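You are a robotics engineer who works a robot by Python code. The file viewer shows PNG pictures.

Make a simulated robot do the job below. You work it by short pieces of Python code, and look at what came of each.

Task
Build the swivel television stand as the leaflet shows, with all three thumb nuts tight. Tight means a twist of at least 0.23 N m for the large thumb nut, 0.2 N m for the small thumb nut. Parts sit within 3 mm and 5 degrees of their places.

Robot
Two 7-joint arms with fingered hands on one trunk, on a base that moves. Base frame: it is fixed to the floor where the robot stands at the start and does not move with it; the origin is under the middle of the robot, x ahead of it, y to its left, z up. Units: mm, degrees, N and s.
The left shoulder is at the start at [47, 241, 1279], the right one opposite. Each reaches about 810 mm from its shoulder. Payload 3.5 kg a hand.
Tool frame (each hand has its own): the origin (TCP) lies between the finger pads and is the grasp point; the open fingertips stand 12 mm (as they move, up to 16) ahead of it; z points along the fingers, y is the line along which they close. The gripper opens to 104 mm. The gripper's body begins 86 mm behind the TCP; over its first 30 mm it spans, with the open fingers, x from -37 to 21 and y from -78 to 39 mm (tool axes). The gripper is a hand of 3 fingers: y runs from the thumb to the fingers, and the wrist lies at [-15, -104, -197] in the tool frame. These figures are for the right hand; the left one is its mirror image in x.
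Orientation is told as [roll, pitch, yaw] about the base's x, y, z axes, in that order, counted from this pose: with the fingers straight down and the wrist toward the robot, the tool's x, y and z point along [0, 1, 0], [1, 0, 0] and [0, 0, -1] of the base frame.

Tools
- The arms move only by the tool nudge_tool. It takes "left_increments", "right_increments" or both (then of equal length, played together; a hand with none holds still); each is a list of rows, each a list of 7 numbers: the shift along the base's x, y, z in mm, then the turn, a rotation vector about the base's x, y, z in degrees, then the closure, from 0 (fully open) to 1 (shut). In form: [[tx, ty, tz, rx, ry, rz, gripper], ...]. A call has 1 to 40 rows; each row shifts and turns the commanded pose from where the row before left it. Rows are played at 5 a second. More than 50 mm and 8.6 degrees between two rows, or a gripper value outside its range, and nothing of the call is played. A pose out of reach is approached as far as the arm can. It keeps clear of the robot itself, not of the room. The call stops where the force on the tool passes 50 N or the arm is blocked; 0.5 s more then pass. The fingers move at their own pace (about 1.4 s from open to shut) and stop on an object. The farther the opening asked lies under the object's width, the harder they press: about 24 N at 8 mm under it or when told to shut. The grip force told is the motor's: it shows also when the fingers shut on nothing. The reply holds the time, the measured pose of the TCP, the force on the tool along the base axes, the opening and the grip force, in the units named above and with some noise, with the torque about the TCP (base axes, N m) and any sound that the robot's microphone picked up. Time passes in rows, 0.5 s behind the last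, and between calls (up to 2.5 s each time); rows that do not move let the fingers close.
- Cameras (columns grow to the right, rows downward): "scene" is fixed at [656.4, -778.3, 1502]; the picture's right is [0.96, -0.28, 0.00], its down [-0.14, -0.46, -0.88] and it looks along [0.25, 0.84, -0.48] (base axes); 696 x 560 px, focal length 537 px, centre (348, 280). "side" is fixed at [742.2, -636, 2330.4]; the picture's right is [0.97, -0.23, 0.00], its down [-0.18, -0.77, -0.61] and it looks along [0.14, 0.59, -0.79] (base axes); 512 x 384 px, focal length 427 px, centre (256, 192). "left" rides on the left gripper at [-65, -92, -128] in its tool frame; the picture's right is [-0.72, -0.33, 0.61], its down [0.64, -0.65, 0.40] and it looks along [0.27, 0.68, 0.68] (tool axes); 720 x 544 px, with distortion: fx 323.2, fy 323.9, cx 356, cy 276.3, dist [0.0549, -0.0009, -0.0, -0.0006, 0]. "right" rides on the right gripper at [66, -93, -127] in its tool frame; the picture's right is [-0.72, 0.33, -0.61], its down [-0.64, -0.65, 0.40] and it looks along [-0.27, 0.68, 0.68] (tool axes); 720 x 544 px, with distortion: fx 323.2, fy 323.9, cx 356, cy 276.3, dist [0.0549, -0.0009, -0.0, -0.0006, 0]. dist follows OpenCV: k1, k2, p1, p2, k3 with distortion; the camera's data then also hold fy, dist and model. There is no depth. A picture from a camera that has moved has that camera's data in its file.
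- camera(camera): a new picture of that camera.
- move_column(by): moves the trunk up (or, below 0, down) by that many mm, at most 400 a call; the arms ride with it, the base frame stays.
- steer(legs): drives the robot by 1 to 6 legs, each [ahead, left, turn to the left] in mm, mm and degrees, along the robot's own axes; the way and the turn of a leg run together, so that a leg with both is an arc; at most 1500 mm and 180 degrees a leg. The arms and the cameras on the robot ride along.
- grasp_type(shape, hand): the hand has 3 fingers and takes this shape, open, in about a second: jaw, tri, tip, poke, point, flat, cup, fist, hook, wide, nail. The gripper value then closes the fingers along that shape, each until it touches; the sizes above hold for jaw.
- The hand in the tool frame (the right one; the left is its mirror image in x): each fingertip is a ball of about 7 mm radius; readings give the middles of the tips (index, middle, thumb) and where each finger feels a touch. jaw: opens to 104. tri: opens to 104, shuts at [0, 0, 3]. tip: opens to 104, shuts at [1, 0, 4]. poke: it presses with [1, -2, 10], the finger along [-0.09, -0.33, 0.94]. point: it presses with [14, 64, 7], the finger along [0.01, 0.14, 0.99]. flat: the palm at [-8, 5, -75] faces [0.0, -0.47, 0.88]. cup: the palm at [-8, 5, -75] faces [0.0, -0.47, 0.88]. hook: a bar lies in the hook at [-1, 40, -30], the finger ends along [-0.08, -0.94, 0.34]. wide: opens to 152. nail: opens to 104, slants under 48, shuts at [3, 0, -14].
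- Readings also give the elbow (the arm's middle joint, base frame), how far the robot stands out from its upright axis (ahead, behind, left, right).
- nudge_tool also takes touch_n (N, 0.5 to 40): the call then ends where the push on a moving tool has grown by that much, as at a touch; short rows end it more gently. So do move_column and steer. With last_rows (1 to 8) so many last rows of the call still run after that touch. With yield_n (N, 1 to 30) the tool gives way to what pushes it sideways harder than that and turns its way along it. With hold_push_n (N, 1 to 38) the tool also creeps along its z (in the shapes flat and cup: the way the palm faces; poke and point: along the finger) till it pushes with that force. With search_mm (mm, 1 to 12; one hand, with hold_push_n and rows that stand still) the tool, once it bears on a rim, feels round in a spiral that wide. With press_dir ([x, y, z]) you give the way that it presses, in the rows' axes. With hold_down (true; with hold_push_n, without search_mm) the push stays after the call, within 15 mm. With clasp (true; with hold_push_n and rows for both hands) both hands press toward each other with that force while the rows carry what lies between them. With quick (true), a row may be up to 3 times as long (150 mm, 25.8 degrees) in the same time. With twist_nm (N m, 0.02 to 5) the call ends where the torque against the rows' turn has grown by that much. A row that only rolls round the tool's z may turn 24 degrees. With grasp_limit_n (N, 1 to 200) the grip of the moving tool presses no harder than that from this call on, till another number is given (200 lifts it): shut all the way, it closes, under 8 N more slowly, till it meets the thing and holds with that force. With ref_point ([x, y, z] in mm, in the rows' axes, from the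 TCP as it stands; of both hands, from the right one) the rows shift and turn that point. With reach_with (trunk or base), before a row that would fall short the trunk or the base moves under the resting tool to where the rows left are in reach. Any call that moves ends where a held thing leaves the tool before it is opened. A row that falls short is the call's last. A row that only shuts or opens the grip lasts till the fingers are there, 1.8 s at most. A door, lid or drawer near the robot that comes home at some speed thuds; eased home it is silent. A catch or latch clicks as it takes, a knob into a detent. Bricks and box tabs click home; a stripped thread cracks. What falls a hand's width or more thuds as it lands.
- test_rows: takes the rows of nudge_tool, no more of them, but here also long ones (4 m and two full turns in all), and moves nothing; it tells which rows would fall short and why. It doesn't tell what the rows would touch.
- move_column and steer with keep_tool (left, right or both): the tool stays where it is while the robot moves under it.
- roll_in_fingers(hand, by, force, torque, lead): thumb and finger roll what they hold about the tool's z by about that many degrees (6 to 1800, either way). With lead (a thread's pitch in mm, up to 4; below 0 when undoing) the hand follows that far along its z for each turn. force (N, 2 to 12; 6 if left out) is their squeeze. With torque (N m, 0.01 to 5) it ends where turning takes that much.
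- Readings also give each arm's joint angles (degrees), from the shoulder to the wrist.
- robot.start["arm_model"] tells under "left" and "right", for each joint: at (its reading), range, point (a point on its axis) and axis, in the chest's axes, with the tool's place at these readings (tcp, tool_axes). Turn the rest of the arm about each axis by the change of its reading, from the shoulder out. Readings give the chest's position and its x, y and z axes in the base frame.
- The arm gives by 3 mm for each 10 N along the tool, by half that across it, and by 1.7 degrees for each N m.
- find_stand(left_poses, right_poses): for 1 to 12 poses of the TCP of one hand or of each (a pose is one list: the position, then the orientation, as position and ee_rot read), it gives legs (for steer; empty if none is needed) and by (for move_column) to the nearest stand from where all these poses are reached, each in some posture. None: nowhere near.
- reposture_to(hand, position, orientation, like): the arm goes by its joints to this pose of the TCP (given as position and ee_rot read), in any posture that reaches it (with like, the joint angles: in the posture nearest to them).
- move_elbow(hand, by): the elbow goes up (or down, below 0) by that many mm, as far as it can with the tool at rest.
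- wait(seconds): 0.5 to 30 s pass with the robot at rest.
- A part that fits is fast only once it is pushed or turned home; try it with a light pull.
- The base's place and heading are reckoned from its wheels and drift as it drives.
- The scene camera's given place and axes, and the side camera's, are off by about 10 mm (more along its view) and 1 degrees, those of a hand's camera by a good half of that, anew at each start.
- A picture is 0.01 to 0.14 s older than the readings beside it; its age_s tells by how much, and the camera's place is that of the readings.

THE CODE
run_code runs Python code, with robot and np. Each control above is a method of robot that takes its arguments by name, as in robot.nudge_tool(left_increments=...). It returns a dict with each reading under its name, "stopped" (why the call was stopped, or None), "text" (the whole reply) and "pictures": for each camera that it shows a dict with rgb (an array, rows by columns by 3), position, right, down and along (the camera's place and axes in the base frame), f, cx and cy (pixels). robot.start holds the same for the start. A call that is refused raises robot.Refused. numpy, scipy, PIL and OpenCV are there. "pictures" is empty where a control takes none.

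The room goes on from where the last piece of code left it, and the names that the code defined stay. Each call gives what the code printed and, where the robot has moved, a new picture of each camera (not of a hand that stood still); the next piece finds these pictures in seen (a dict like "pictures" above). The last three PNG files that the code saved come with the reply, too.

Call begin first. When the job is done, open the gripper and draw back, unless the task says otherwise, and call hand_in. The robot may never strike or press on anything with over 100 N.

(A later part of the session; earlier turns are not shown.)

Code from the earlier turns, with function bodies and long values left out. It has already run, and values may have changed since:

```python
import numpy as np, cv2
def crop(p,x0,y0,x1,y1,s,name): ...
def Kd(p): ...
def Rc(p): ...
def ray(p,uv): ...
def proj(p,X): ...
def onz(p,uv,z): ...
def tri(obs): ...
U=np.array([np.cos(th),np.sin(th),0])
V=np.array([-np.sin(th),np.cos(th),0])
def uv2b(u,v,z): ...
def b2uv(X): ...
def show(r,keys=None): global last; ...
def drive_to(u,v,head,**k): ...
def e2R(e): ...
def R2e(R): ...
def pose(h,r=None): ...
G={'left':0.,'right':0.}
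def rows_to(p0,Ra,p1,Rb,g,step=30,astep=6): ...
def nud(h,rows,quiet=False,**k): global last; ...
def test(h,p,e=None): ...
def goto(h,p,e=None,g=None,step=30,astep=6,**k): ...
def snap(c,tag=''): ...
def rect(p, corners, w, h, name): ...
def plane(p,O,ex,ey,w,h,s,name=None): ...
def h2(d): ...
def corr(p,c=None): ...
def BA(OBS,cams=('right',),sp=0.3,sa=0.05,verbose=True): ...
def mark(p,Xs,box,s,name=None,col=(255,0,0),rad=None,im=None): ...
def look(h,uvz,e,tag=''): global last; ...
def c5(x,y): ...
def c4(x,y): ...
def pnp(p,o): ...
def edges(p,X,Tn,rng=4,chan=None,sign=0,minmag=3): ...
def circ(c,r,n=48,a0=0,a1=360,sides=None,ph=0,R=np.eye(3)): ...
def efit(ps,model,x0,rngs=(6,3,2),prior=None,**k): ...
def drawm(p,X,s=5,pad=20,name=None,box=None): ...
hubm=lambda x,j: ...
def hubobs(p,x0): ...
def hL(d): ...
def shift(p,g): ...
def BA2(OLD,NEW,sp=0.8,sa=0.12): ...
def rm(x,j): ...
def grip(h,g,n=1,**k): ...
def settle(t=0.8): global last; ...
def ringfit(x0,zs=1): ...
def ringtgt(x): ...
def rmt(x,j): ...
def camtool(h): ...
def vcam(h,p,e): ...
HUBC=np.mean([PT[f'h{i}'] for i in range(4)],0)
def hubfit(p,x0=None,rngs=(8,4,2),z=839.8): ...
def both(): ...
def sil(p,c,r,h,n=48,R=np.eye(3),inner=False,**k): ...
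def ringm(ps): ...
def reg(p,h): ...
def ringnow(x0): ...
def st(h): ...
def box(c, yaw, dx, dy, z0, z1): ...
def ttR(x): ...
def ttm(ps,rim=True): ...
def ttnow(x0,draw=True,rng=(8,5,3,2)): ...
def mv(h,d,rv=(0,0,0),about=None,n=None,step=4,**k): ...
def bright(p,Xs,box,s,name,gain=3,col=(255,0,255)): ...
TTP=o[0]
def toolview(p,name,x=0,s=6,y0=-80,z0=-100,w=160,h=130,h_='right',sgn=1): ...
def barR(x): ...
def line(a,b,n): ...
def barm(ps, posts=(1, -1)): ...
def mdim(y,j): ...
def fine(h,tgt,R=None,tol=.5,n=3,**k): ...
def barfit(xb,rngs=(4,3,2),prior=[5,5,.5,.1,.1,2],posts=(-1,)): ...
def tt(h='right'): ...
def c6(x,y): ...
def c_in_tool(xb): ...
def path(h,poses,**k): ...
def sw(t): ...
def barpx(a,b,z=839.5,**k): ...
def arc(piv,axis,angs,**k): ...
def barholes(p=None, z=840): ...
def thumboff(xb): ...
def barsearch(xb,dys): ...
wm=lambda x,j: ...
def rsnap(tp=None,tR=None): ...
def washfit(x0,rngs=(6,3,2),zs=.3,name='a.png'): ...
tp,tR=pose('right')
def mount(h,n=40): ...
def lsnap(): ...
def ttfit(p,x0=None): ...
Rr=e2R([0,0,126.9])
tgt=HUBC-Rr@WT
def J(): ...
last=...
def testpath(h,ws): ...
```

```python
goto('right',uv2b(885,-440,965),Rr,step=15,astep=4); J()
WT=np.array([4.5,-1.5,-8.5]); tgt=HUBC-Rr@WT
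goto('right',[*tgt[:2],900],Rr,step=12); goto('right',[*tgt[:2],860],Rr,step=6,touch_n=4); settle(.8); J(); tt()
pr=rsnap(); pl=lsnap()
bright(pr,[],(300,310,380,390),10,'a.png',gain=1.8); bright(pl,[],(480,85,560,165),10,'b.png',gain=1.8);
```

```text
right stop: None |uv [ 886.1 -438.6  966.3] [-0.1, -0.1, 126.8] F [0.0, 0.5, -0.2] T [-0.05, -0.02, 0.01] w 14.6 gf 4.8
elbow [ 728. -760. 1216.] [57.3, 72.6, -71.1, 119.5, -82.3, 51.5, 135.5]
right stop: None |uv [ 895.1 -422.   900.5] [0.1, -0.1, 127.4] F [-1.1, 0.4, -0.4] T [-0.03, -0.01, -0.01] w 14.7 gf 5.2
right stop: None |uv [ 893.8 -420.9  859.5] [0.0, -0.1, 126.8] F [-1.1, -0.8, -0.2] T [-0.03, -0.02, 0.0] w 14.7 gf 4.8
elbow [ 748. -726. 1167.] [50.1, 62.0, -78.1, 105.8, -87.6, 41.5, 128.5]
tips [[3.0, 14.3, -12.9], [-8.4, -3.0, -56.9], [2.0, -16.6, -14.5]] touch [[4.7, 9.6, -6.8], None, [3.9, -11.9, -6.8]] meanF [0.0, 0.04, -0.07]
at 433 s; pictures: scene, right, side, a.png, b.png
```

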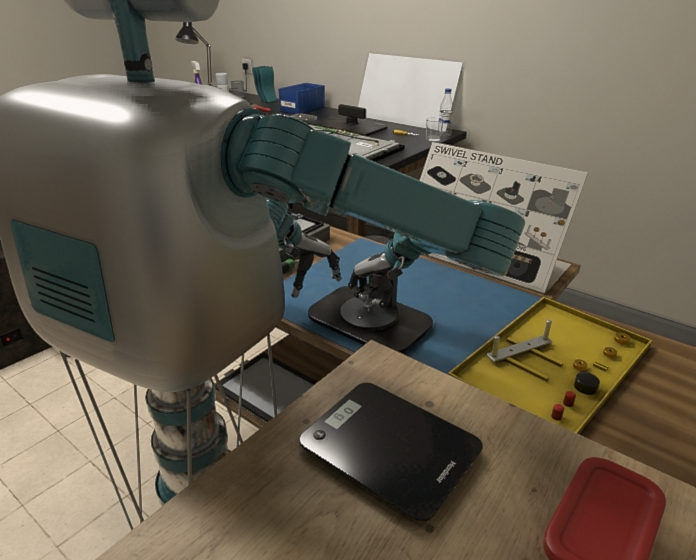

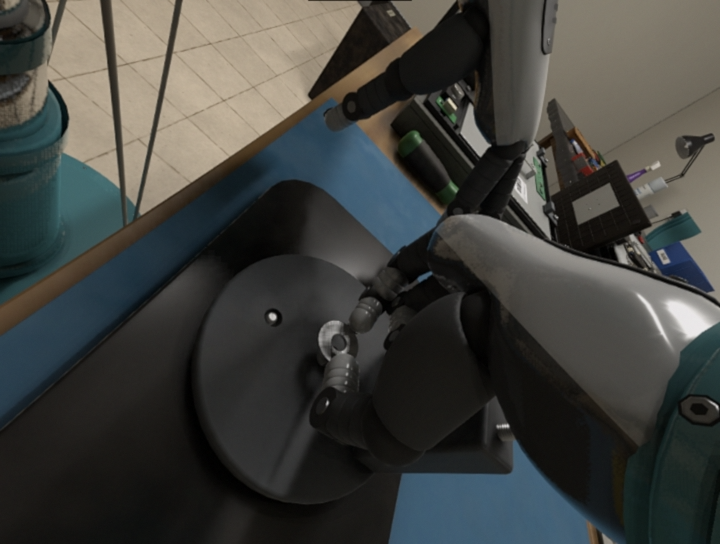

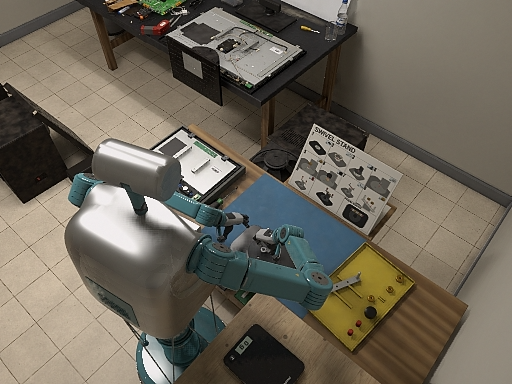

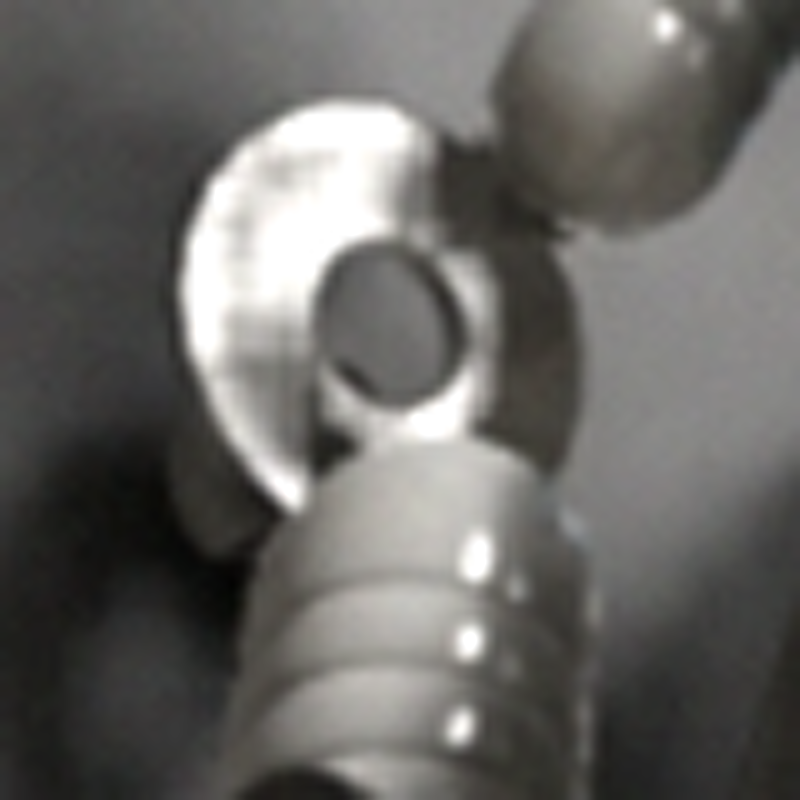

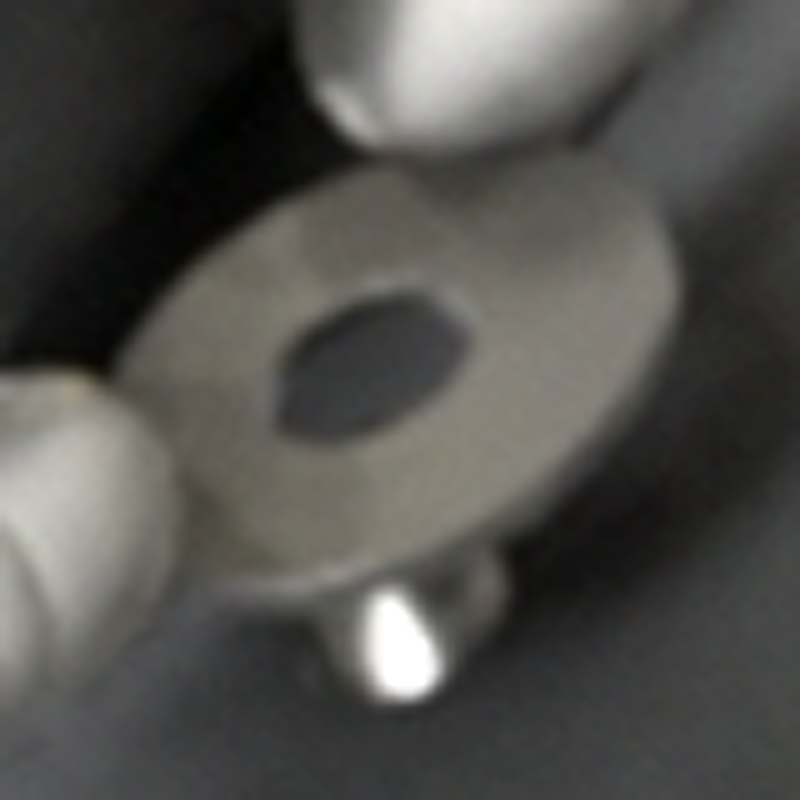

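```python
TTC=np.array([*HUBC[:2],851.3])
def ttm2(p,a0,a1):
    def m(x,j):
        Rm=ttR(x); a,b=sil(p,x[:3]-Rm[:,2]*.6,64.6,6.6,60,Rm,a0=a0,a1=a1); c,d=circ(x[:3]-Rm[:,0]*36,5.15,24,R=Rm); return np.r_[a,c],np.r_[b,d]
    return m
def ttreg(p,a0=80,a1=300,draw=None,zs=.01):
    m=ttm2(p,a0,a1); x,e,n=efit([p],m,np.array([*TTC,0,0,TTP[5]]),rngs=(6,4,3,2),chan=(.33,.33,.33),minmag=1.5,prior=[20,20,zs,.01,.01,1])
    q=dict(p); q['position']=p['position']+TTC-x[:3]; print(p['cam'],'reg',b2uv(TTC-x[:3]),round(x[5],1),e,n)
    if draw: drawm(p,m(x,0)[0],s=4,name=draw)
    return q
qr=ttreg(pr,draw='a.png'); ql=ttreg(pl)
STL=(515.85,132.75)
o,v=ray(ql,STL); ts=np.linspace(100,250,1501); Xs=o+ts[:,None]*v; i=np.linalg.norm(Xs[:,:2]-TTC[:2],axis=1).argmin(); print('stud top by left',b2uv(Xs[i]-TTC)); STUD=Xs[i]
Xw,e=tri([(qr,(338.35,342.05)),(ql,(516.75,121.25))]); print('washer-tt',b2uv(Xw-TTC),e); tp,tR=pose('right'); print(tR.T@(Xw-(qr['position']-pr['position'])-tp))
wmt=lambda x,j:(np.r_[circ(x[:3],12,32,R=ttR([0,0,0,x[3],x[4],0]))[0],circ(x[:3],4.3,16,R=ttR([0,0,0,x[3],x[4],0]))[0]],np.r_[circ(x[:3],12,32)[1],circ(x[:3],4.2,16)[1]])
x,e,n=efit([qr,ql],wmt,[*Xw,0,0],rngs=(2,1.5),chan=(.33,.33,.33),minmag=2); print(b2uv(x[:3]-TTC),x[3:],e,n)
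drawm(qr,wmt(x,0)[0],s=9,name='b.png'); drawm(ql,wmt(x,0)[0],s=9,name='c.png');
```

```text
right reg [-1.22  1.4  -0.  ] 34.7 0.24 [84]
left reg [ 1.89 -1.02  0.  ] 35.5 0.23 [81]
stud top by left [-0.38 -0.52 10.05]
washer-tt [-4.7   0.51 20.1 ] [0.3, 0.3]
[  7.2   -3.11 -11.81]
[-4.57  0.7  20.16] [ 3.02 -4.07] 0.35 [48, 43]
at 433 s; pictures: a.png, b.png, c.png
```

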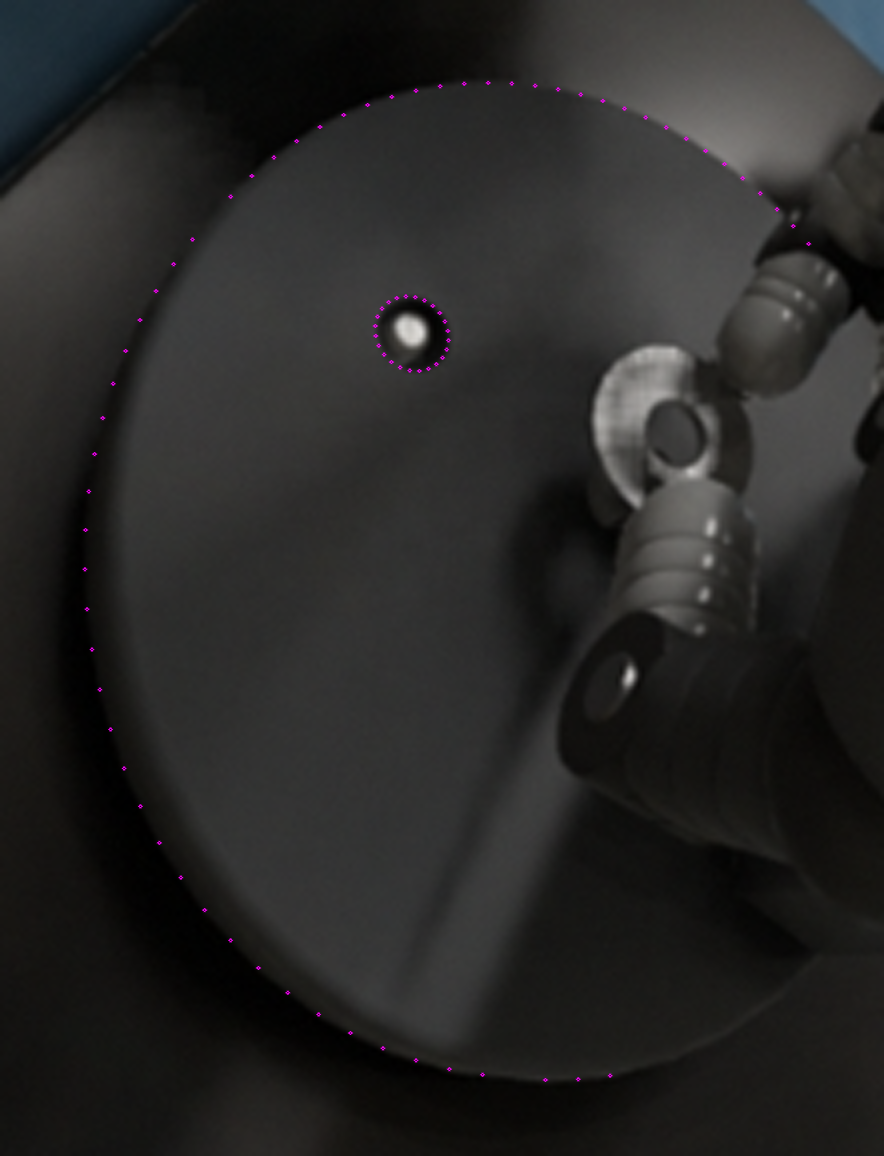

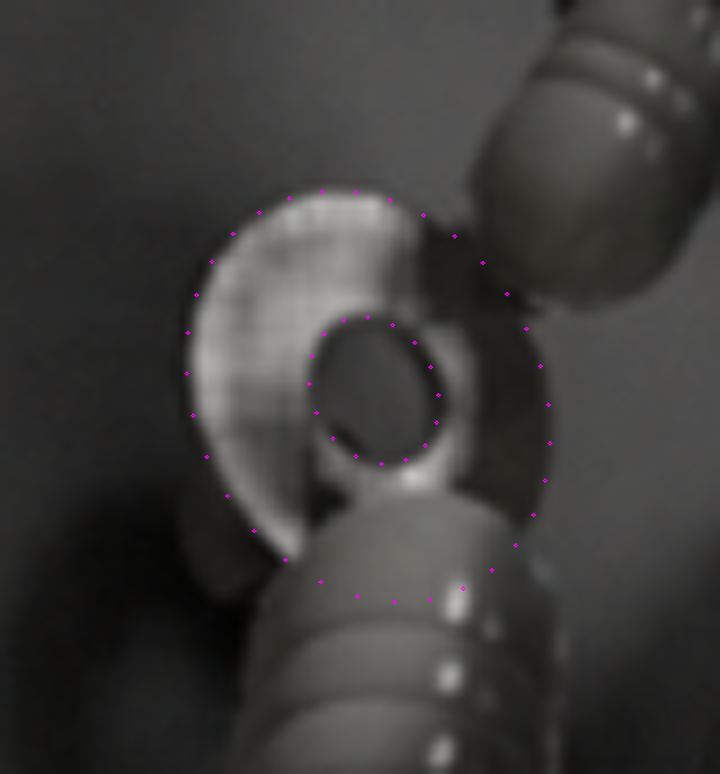

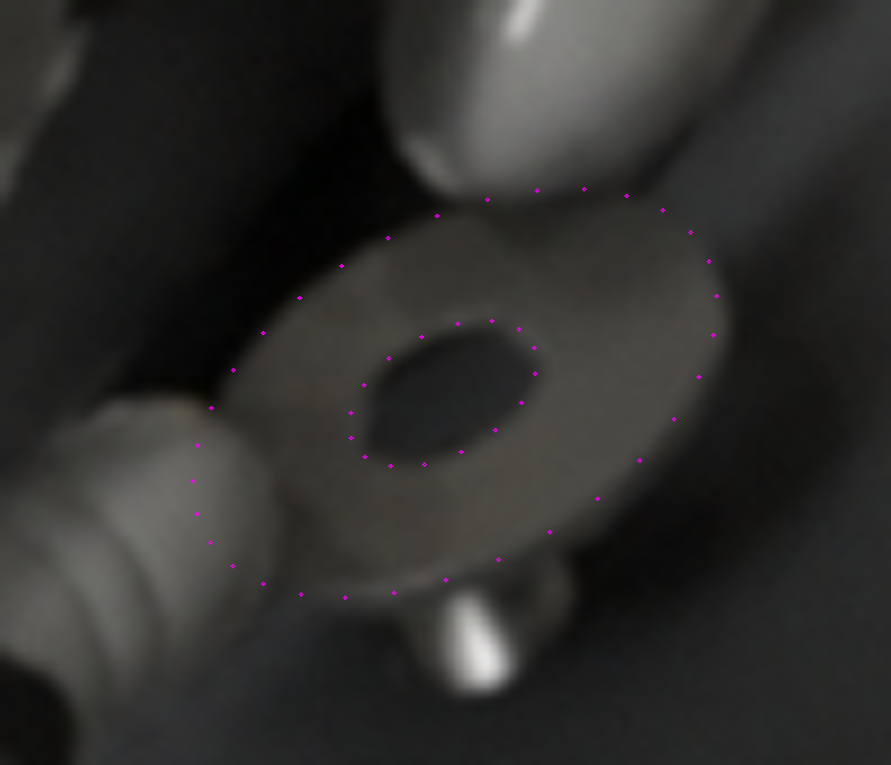

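```python
XWs=x.copy()
def washnow(x0):
    pr=rsnap(); pl=lsnap(); qr=ttreg(pr); ql=ttreg(pl)
    x,e,n=efit([qr,ql],wmt,x0,rngs=(4,3,2,1.5),chan=(.33,.33,.33),minmag=2,prior=[9,9,9,5,5]); print('washer-stud',b2uv(x[:3]-STUD),x[3:],e,n)
    for q,nm in ((qr,'a'),(ql,'b')):
        q2=dict(q); q2['rgb']=np.clip(q['rgb']*1.8,0,255).astype(np.uint8); drawm(q2,np.r_[wmt(x,0)[0][::2],circ(STUD,3,8)[0]],s=8,name=nm+'.png')
    return x
def servo(x,target,**k):
    tp,tR=pose('right'); d=target-x[:3]; fine('right',tp+d,tol=.35,**k); tp2,_=pose('right'); y=x.copy(); y[:3]+=tp2-tp; return y
XWs=servo(XWs,STUD+[0,0,4.5],touch_n=4); XWs=washnow(XWs)
```

```text
right stop: None |uv [ 898.5 -421.8  855.7] [0.0, -0.1, 126.8] F [-0.5, 0.1, 0.3] T [0.01, 0.01, 0.0] w 15.2 gf 4.9
right reg [-1.34  1.88 -0.  ] 34.0 0.47 [83]
left reg [ 1.77 -1.05  0.  ] 36.1 0.21 [83]
washer-stud [0.63 1.98 5.43] [ 1.09 -5.87] 0.38 [45, 43]
at 436 s; pictures: scene, right, side, a.png, b.png
```

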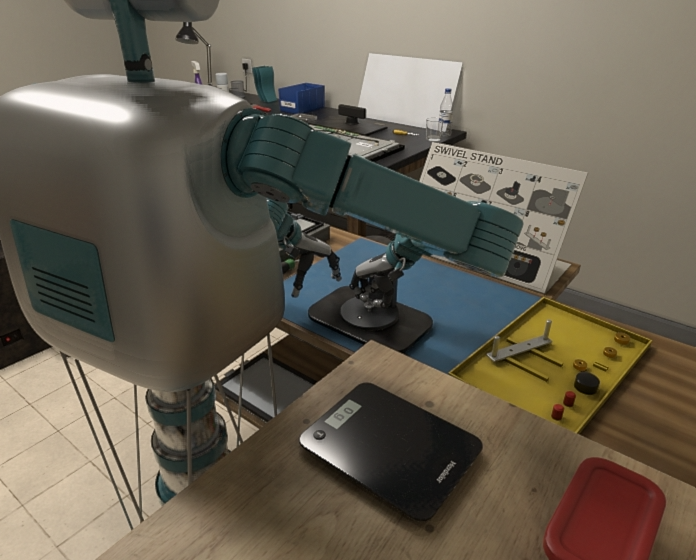

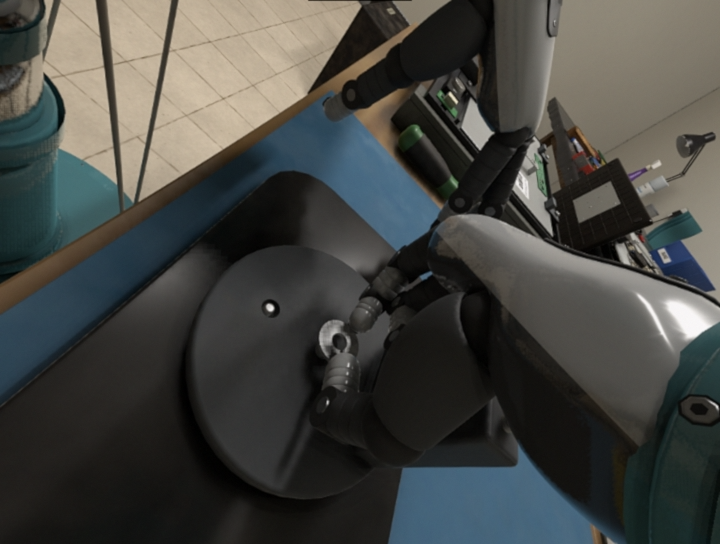

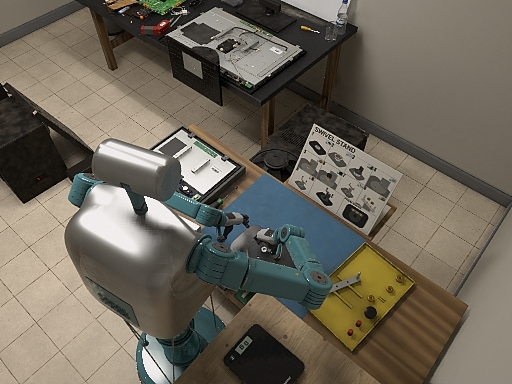

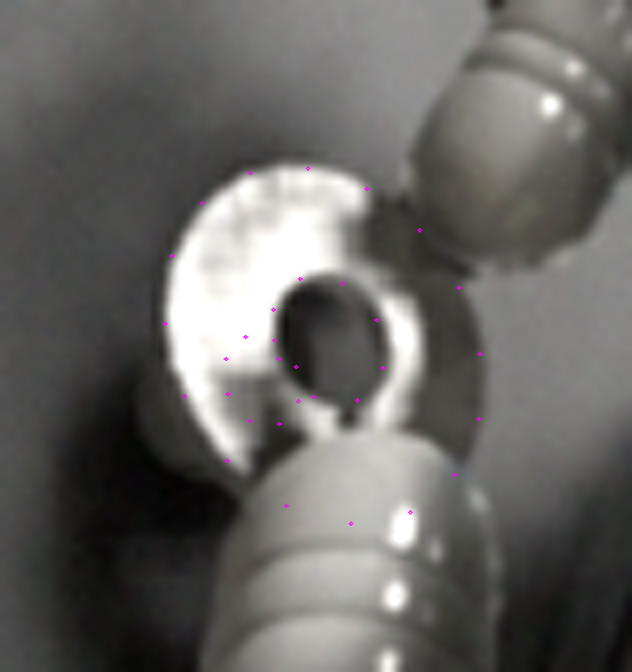

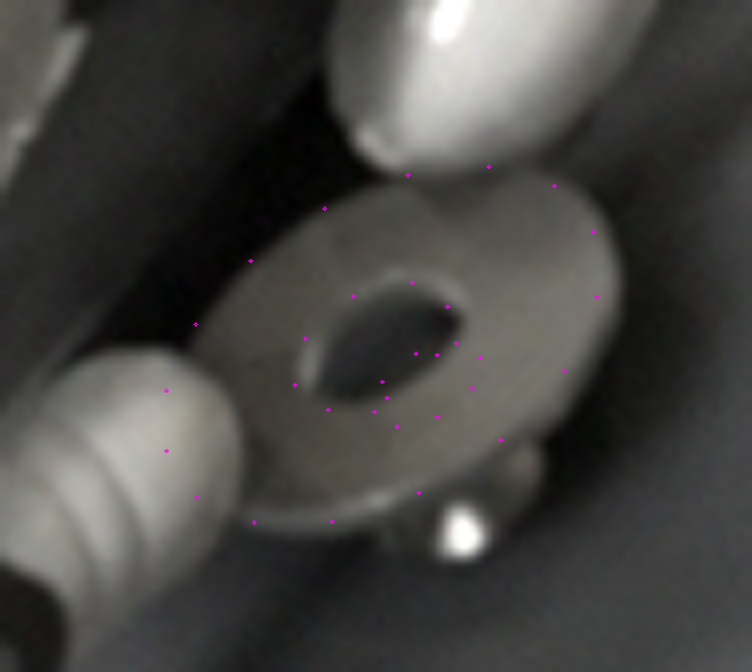

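```python
def wms(ps):
    def m(x,j):
        Rm=ttR([0,0,0,x[3],x[4],0]); a,b=sil(ps[j],x[:3]+Rm[:,2]*.6,12,1.2,32,Rm); c,d=sil(ps[j],x[:3]+Rm[:,2]*.4,4.3,.8,24,Rm,True); return np.r_[a,c],np.r_[b,d]
    return m
def washnow(x0):
    pr=rsnap(); pl=lsnap(); qr=ttreg(pr); ql=ttreg(pl); ps=[qr,ql]
    x,e,n=efit(ps,wms(ps),x0,rngs=(3,2,2,1.5),chan=(.33,.33,.33),minmag=2,prior=[9,9,9,3,3]); print('washer-stud',b2uv(x[:3]-STUD),x[3:],e,n)
    for j,nm in enumerate('ab'):
        q2=dict(ps[j]); q2['rgb']=np.clip(q2['rgb']*1.8,0,255).astype(np.uint8); drawm(q2,np.r_[wms(ps)(x,j)[0][::2],circ(STUD,3,8)[0]],s=8,name=nm+'.png')
    return x
XWs=washnow(XWs+[0,0,-.8,0,0])
XWs=servo(XWs,STUD+[0,0,3],touch_n=4); XWs=washnow(XWs)
```

```text
right reg [-1.33  1.88 -0.  ] 34.0 0.49 [84]
left reg [ 1.81 -1.05  0.  ] 35.5 0.28 [82]
washer-stud [0.71 1.82 5.19] [ 1.4  -3.75] 0.38 [55, 52]
right stop: None |uv [ 898.  -423.1  853.4] [0.0, -0.1, 126.8] F [0.0, 0.0, 0.3] T [0.0, -0.01, 0.0] w 14.4 gf 5.5
right reg [-1.17  0.6  -0.  ] 34.2 0.29 [84]
left reg [ 1.82 -1.    0.  ] 36.2 0.3 [83]
washer-stud [-0.01 -1.43  3.33] [ 1.71 -1.83] 0.4 [55, 52]
at 439 s; pictures: scene, side, a.png, b.png
```

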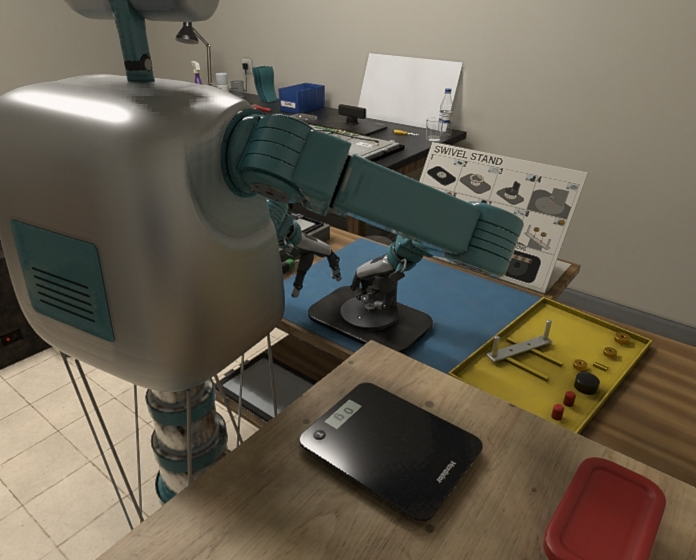

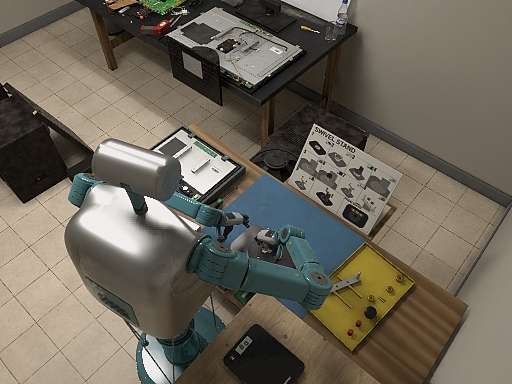

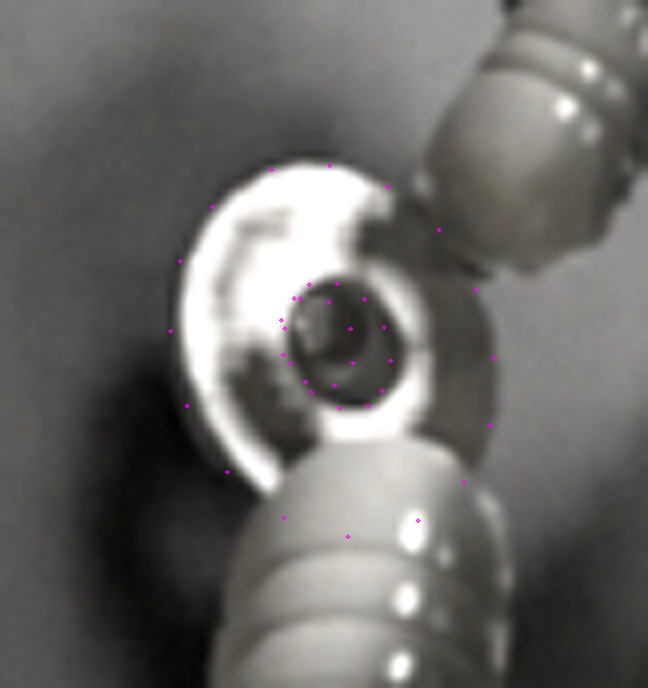

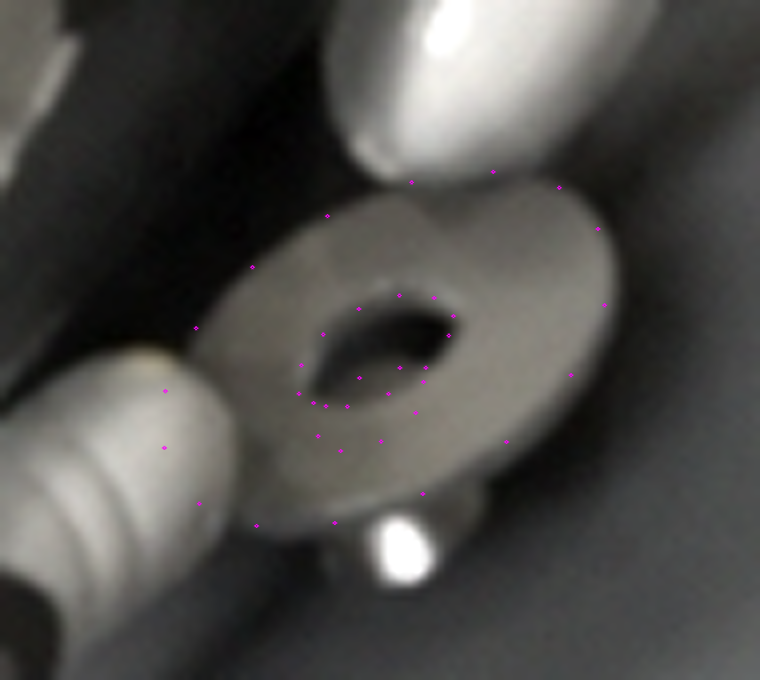

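```python
mv('right',uv2b(0,1.0,-1.3),n=2); settle(.6); XWs=washnow(XWs+[*uv2b(0,.8,-1.3),0,0])
```

```text
right stop: None |uv [ 898.7 -423.2  853.3] [0.0, -0.1, 126.8] F [0.3, 1.0, 0.4] T [0.01, 0.02, 0.01] w 14.5 gf 5.1
right reg [-2.44  1.32 -0.  ] 33.9 0.35 [84]
left reg [ 1.78 -1.11  0.  ] 36.3 0.25 [83]
washer-stud [-0.47 -0.34  2.83] [0.73 0.67] 0.39 [55, 51]
at 440 s; pictures: scene, side, a.png, b.png
```

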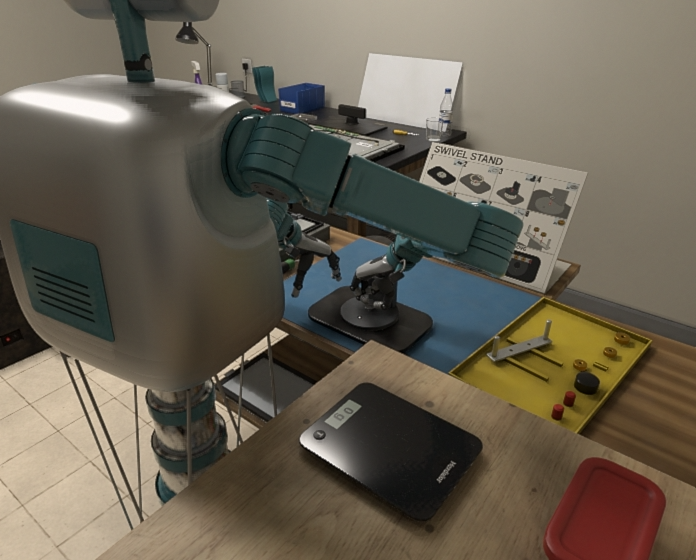

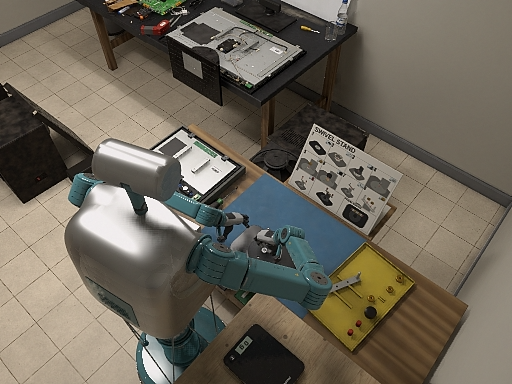

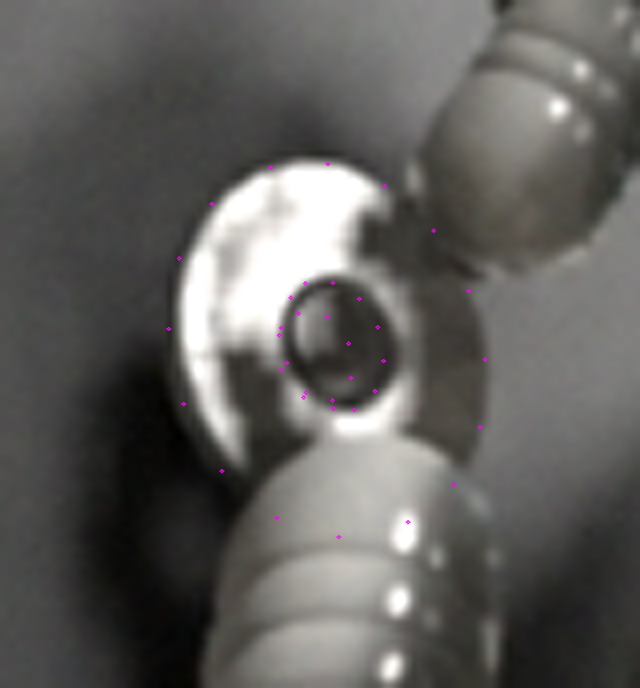

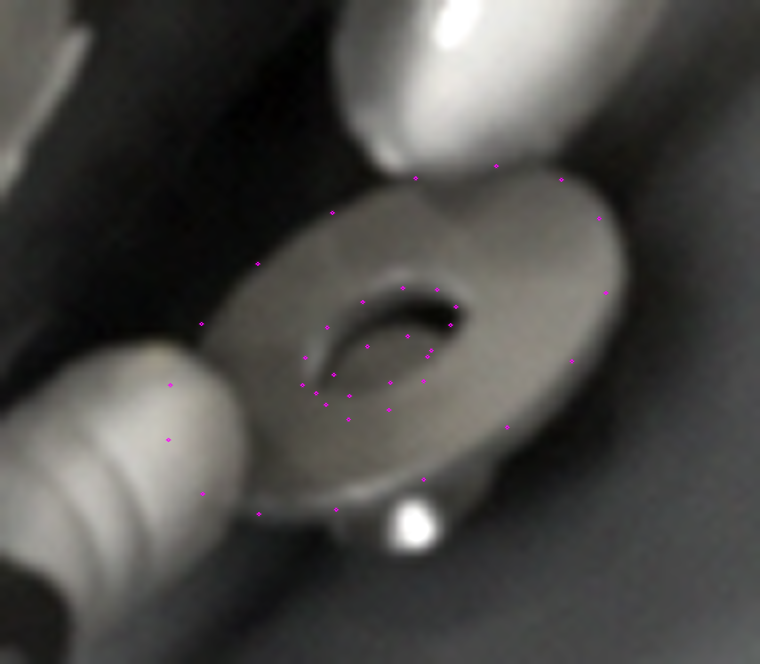

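```python
print(st('right'))
import inspect
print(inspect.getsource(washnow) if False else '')
print(XWs, STUD, TTC, b2uv(STUD))
pr=rsnap(); pl=lsnap()
mark(pr,[STUD],None,1,'a.png') if False else None
from PIL import Image
Image.fromarray(pr['rgb']).save('r.png'); Image.fromarray(pl['rgb']).save('l.png')
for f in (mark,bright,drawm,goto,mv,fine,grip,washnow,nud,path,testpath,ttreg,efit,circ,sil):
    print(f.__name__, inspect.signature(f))
```

```text
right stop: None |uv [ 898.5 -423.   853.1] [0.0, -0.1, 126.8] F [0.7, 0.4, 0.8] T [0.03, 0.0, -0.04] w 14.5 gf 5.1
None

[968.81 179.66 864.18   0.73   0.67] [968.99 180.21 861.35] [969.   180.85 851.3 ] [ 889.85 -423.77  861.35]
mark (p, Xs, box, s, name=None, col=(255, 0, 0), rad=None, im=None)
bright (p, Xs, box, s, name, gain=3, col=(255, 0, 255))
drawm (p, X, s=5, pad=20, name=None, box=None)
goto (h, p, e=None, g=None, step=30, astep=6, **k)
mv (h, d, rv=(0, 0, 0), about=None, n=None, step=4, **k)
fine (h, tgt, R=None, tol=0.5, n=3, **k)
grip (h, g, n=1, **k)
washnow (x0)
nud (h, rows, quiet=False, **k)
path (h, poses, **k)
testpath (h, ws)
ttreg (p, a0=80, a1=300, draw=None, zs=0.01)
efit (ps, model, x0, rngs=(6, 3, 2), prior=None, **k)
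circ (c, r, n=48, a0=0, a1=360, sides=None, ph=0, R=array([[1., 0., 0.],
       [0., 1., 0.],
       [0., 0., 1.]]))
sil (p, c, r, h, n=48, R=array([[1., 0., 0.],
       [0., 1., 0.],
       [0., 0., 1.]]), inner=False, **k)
at 440 s; pictures: r.png, l.png
```

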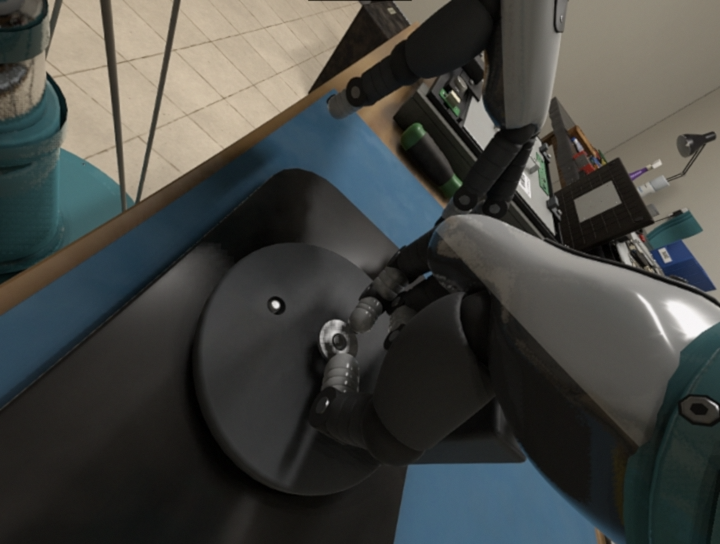

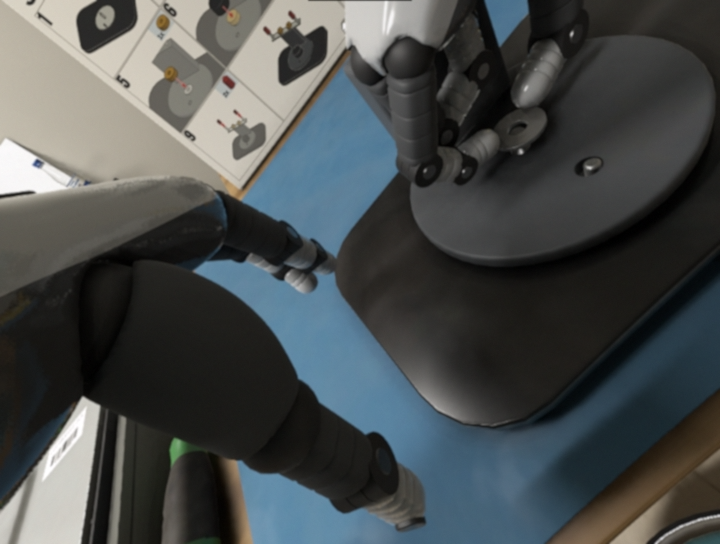

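```python
r=mv('right',np.array([0.3*U[0]+0.2*V[0],0.3*U[1]+0.2*V[1],-4.]),n=4,touch_n=3)
print(st('right'))
XWs=washnow(XWs+np.array([0,0,-4,0,0]))
print(XWs, b2uv(XWs[:3])-b2uv(STUD))
```

```text
right stop: None |uv [ 898.3 -423.   849.1] [0.0, -0.1, 126.8] F [-1.7, -0.6, -0.2] T [0.02, 0.02, 0.0] w 14.5 gf 5.0
right stop: None |uv [ 898.3 -423.   849.1] [0.0, -0.1, 126.8] F [-1.7, -0.6, -0.2] T [0.02, 0.02, 0.0] w 14.5 gf 5.0
None
right reg [-1.11  1.69 -0.  ] 34.1 0.45 [84]
left reg [ 1.83 -1.06  0.  ] 36.2 0.27 [80]
washer-stud [-0.21 -0.03 -0.27] [-1.86 -2.59] 0.39 [50, 47]
[968.83 180.06 861.08  -1.86  -2.59] [-0.21 -0.03 -0.27]
at 441 s; pictures: scene, right, side, a.png, b.png
```

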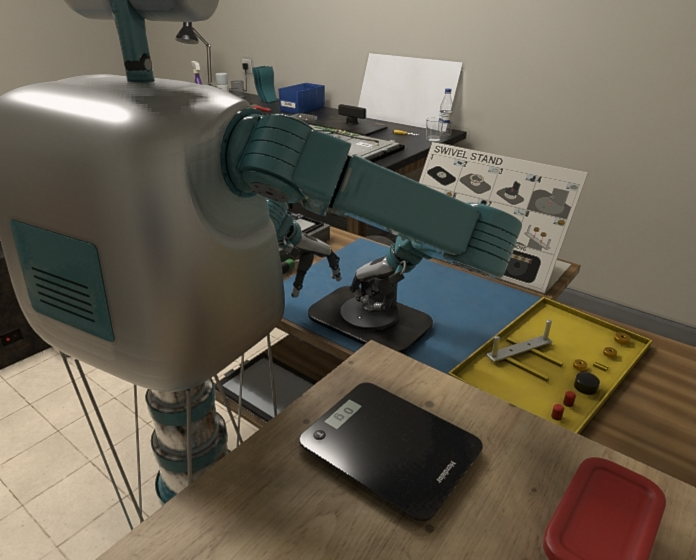

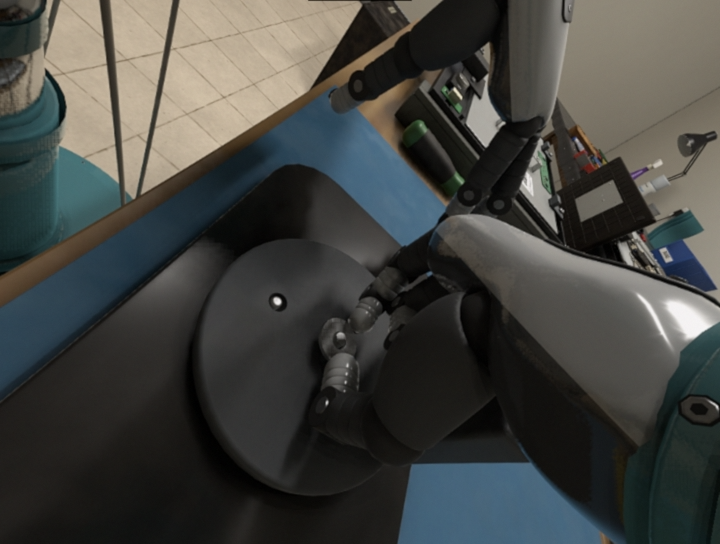

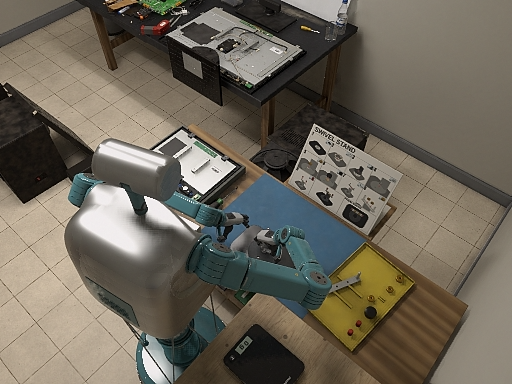

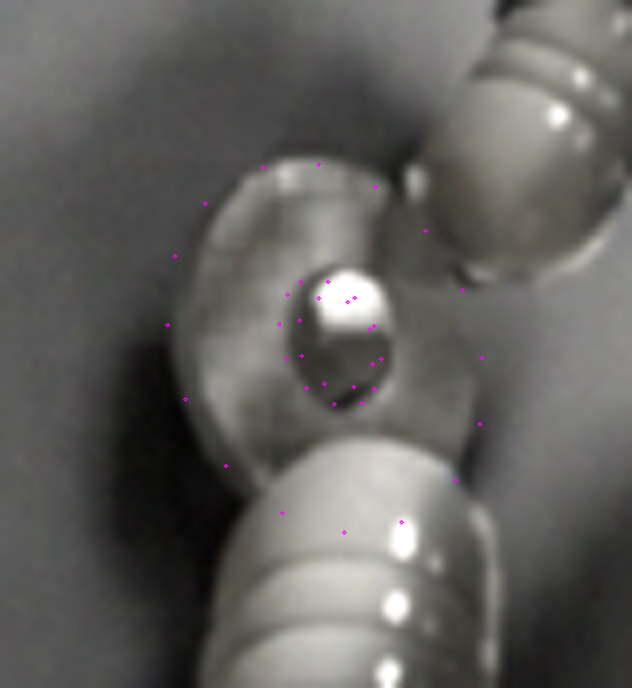

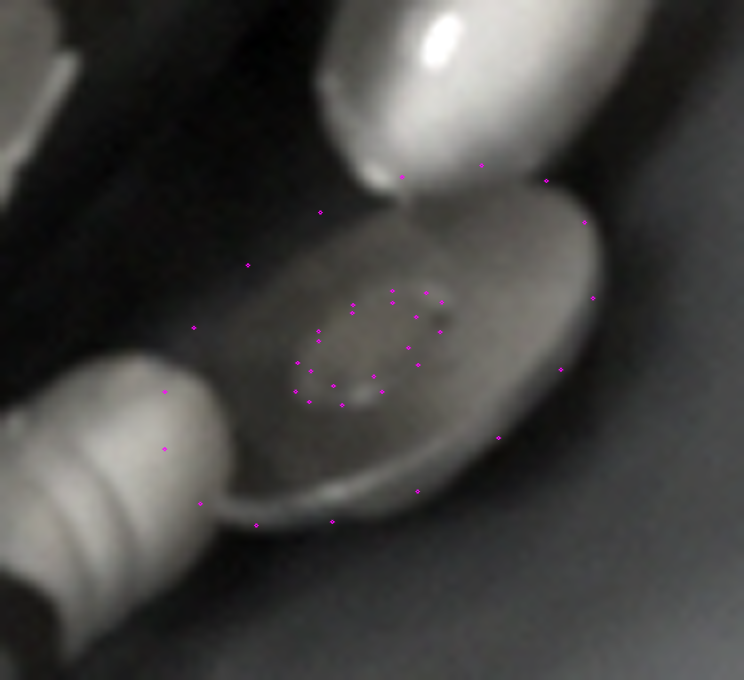

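```python
r=mv('right',np.array([-0.2,-0.1,-3.]),n=4,touch_n=3)
print(settle(0.6) and '')
print(st('right'))
XWs=washnow(XWs+np.array([0,0,-3,0,0]))
print(XWs, b2uv(XWs[:3])-b2uv(STUD))
```

```text
right stop: None |uv [ 897.4 -422.4  846.5] [0.0, -0.1, 126.8] F [-0.9, 0.4, -0.7] T [-0.04, 0.0, -0.02] w 14.5 gf 5.1

right stop: None |uv [ 897.3 -422.4  846.6] [0.0, -0.1, 126.8] F [-1.5, 0.0, 0.4] T [0.0, 0.01, 0.01] w 14.5 gf 4.5
None
right reg [-1.09  0.98 -0.  ] 33.1 0.37 [82]
left reg [ 1.76 -1.1   0.  ] 36.3 0.25 [82]
washer-stud [-0.52  0.15 -3.47] [-4.8  5.6] 0.45 [52, 49]
[968.48 180.03 857.88  -4.8    5.6 ] [-0.52  0.15 -3.47]
at 443 s; pictures: scene, right, side, a.png, b.png
```

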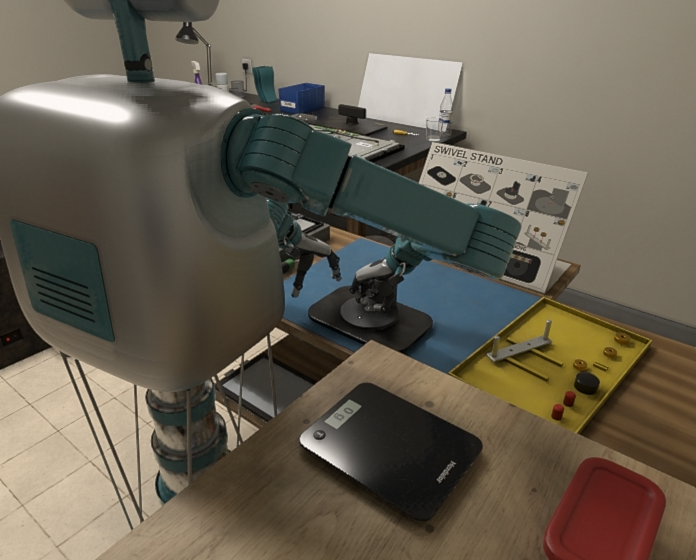

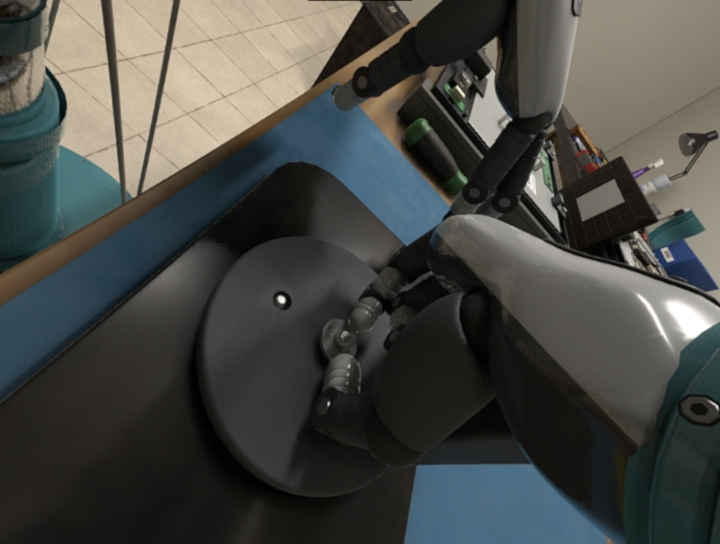

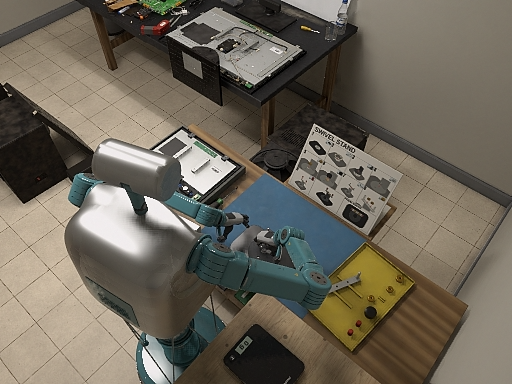

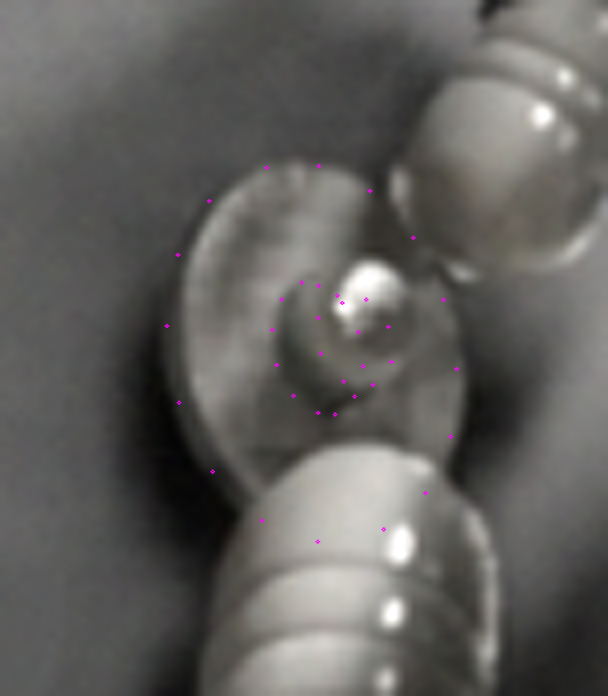

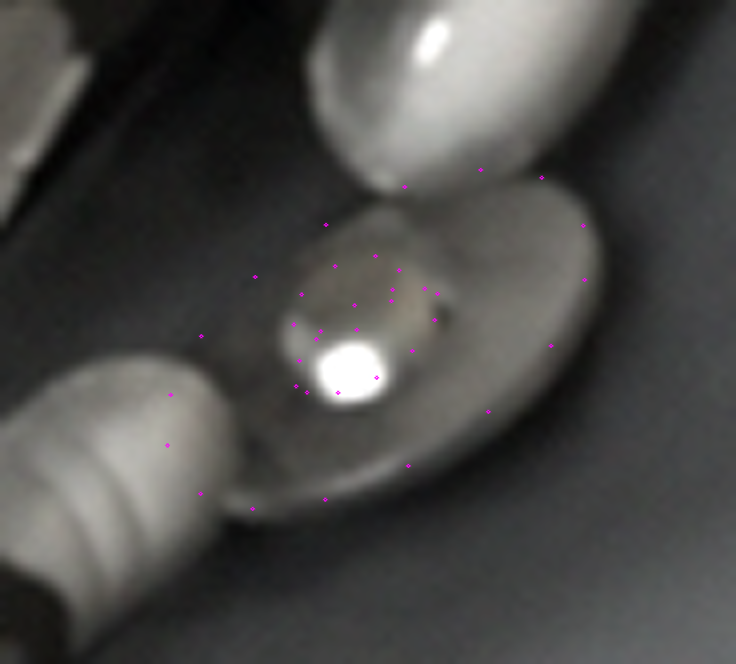

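```python
r=mv('right',np.array([0,0,-2.]),n=3,touch_n=2.5)
r=grip('right',0.72,n=2)
print(st('right'))
pr=rsnap(); pl=lsnap()
bright(pr,[STUD],(280,270,420,420),5,'a.png',2.5)
bright(pl,[STUD],(450,70,600,210),5,'b.png',2.5)
```

```text
right stop: None |uv [ 897.8 -423.5  842.8] [0.0, -0.1, 126.8] F [0.0, 0.0, -0.4] T [0.0, 0.05, -0.01] w 14.4 gf 2.8
right stop: None |uv [ 897.8 -423.5  842.8] [0.0, -0.1, 126.8] F [0.7, -0.1, -0.6] T [-0.02, -0.01, 0.04] w 29.3 gf 0.0
right stop: None |uv [ 897.8 -423.5  842.8] [0.0, -0.1, 126.8] F [0.7, -0.1, -0.6] T [-0.02, -0.01, 0.04] w 29.3 gf 0.0
None
at 445 s; pictures: scene, right, side, a.png, b.png
```

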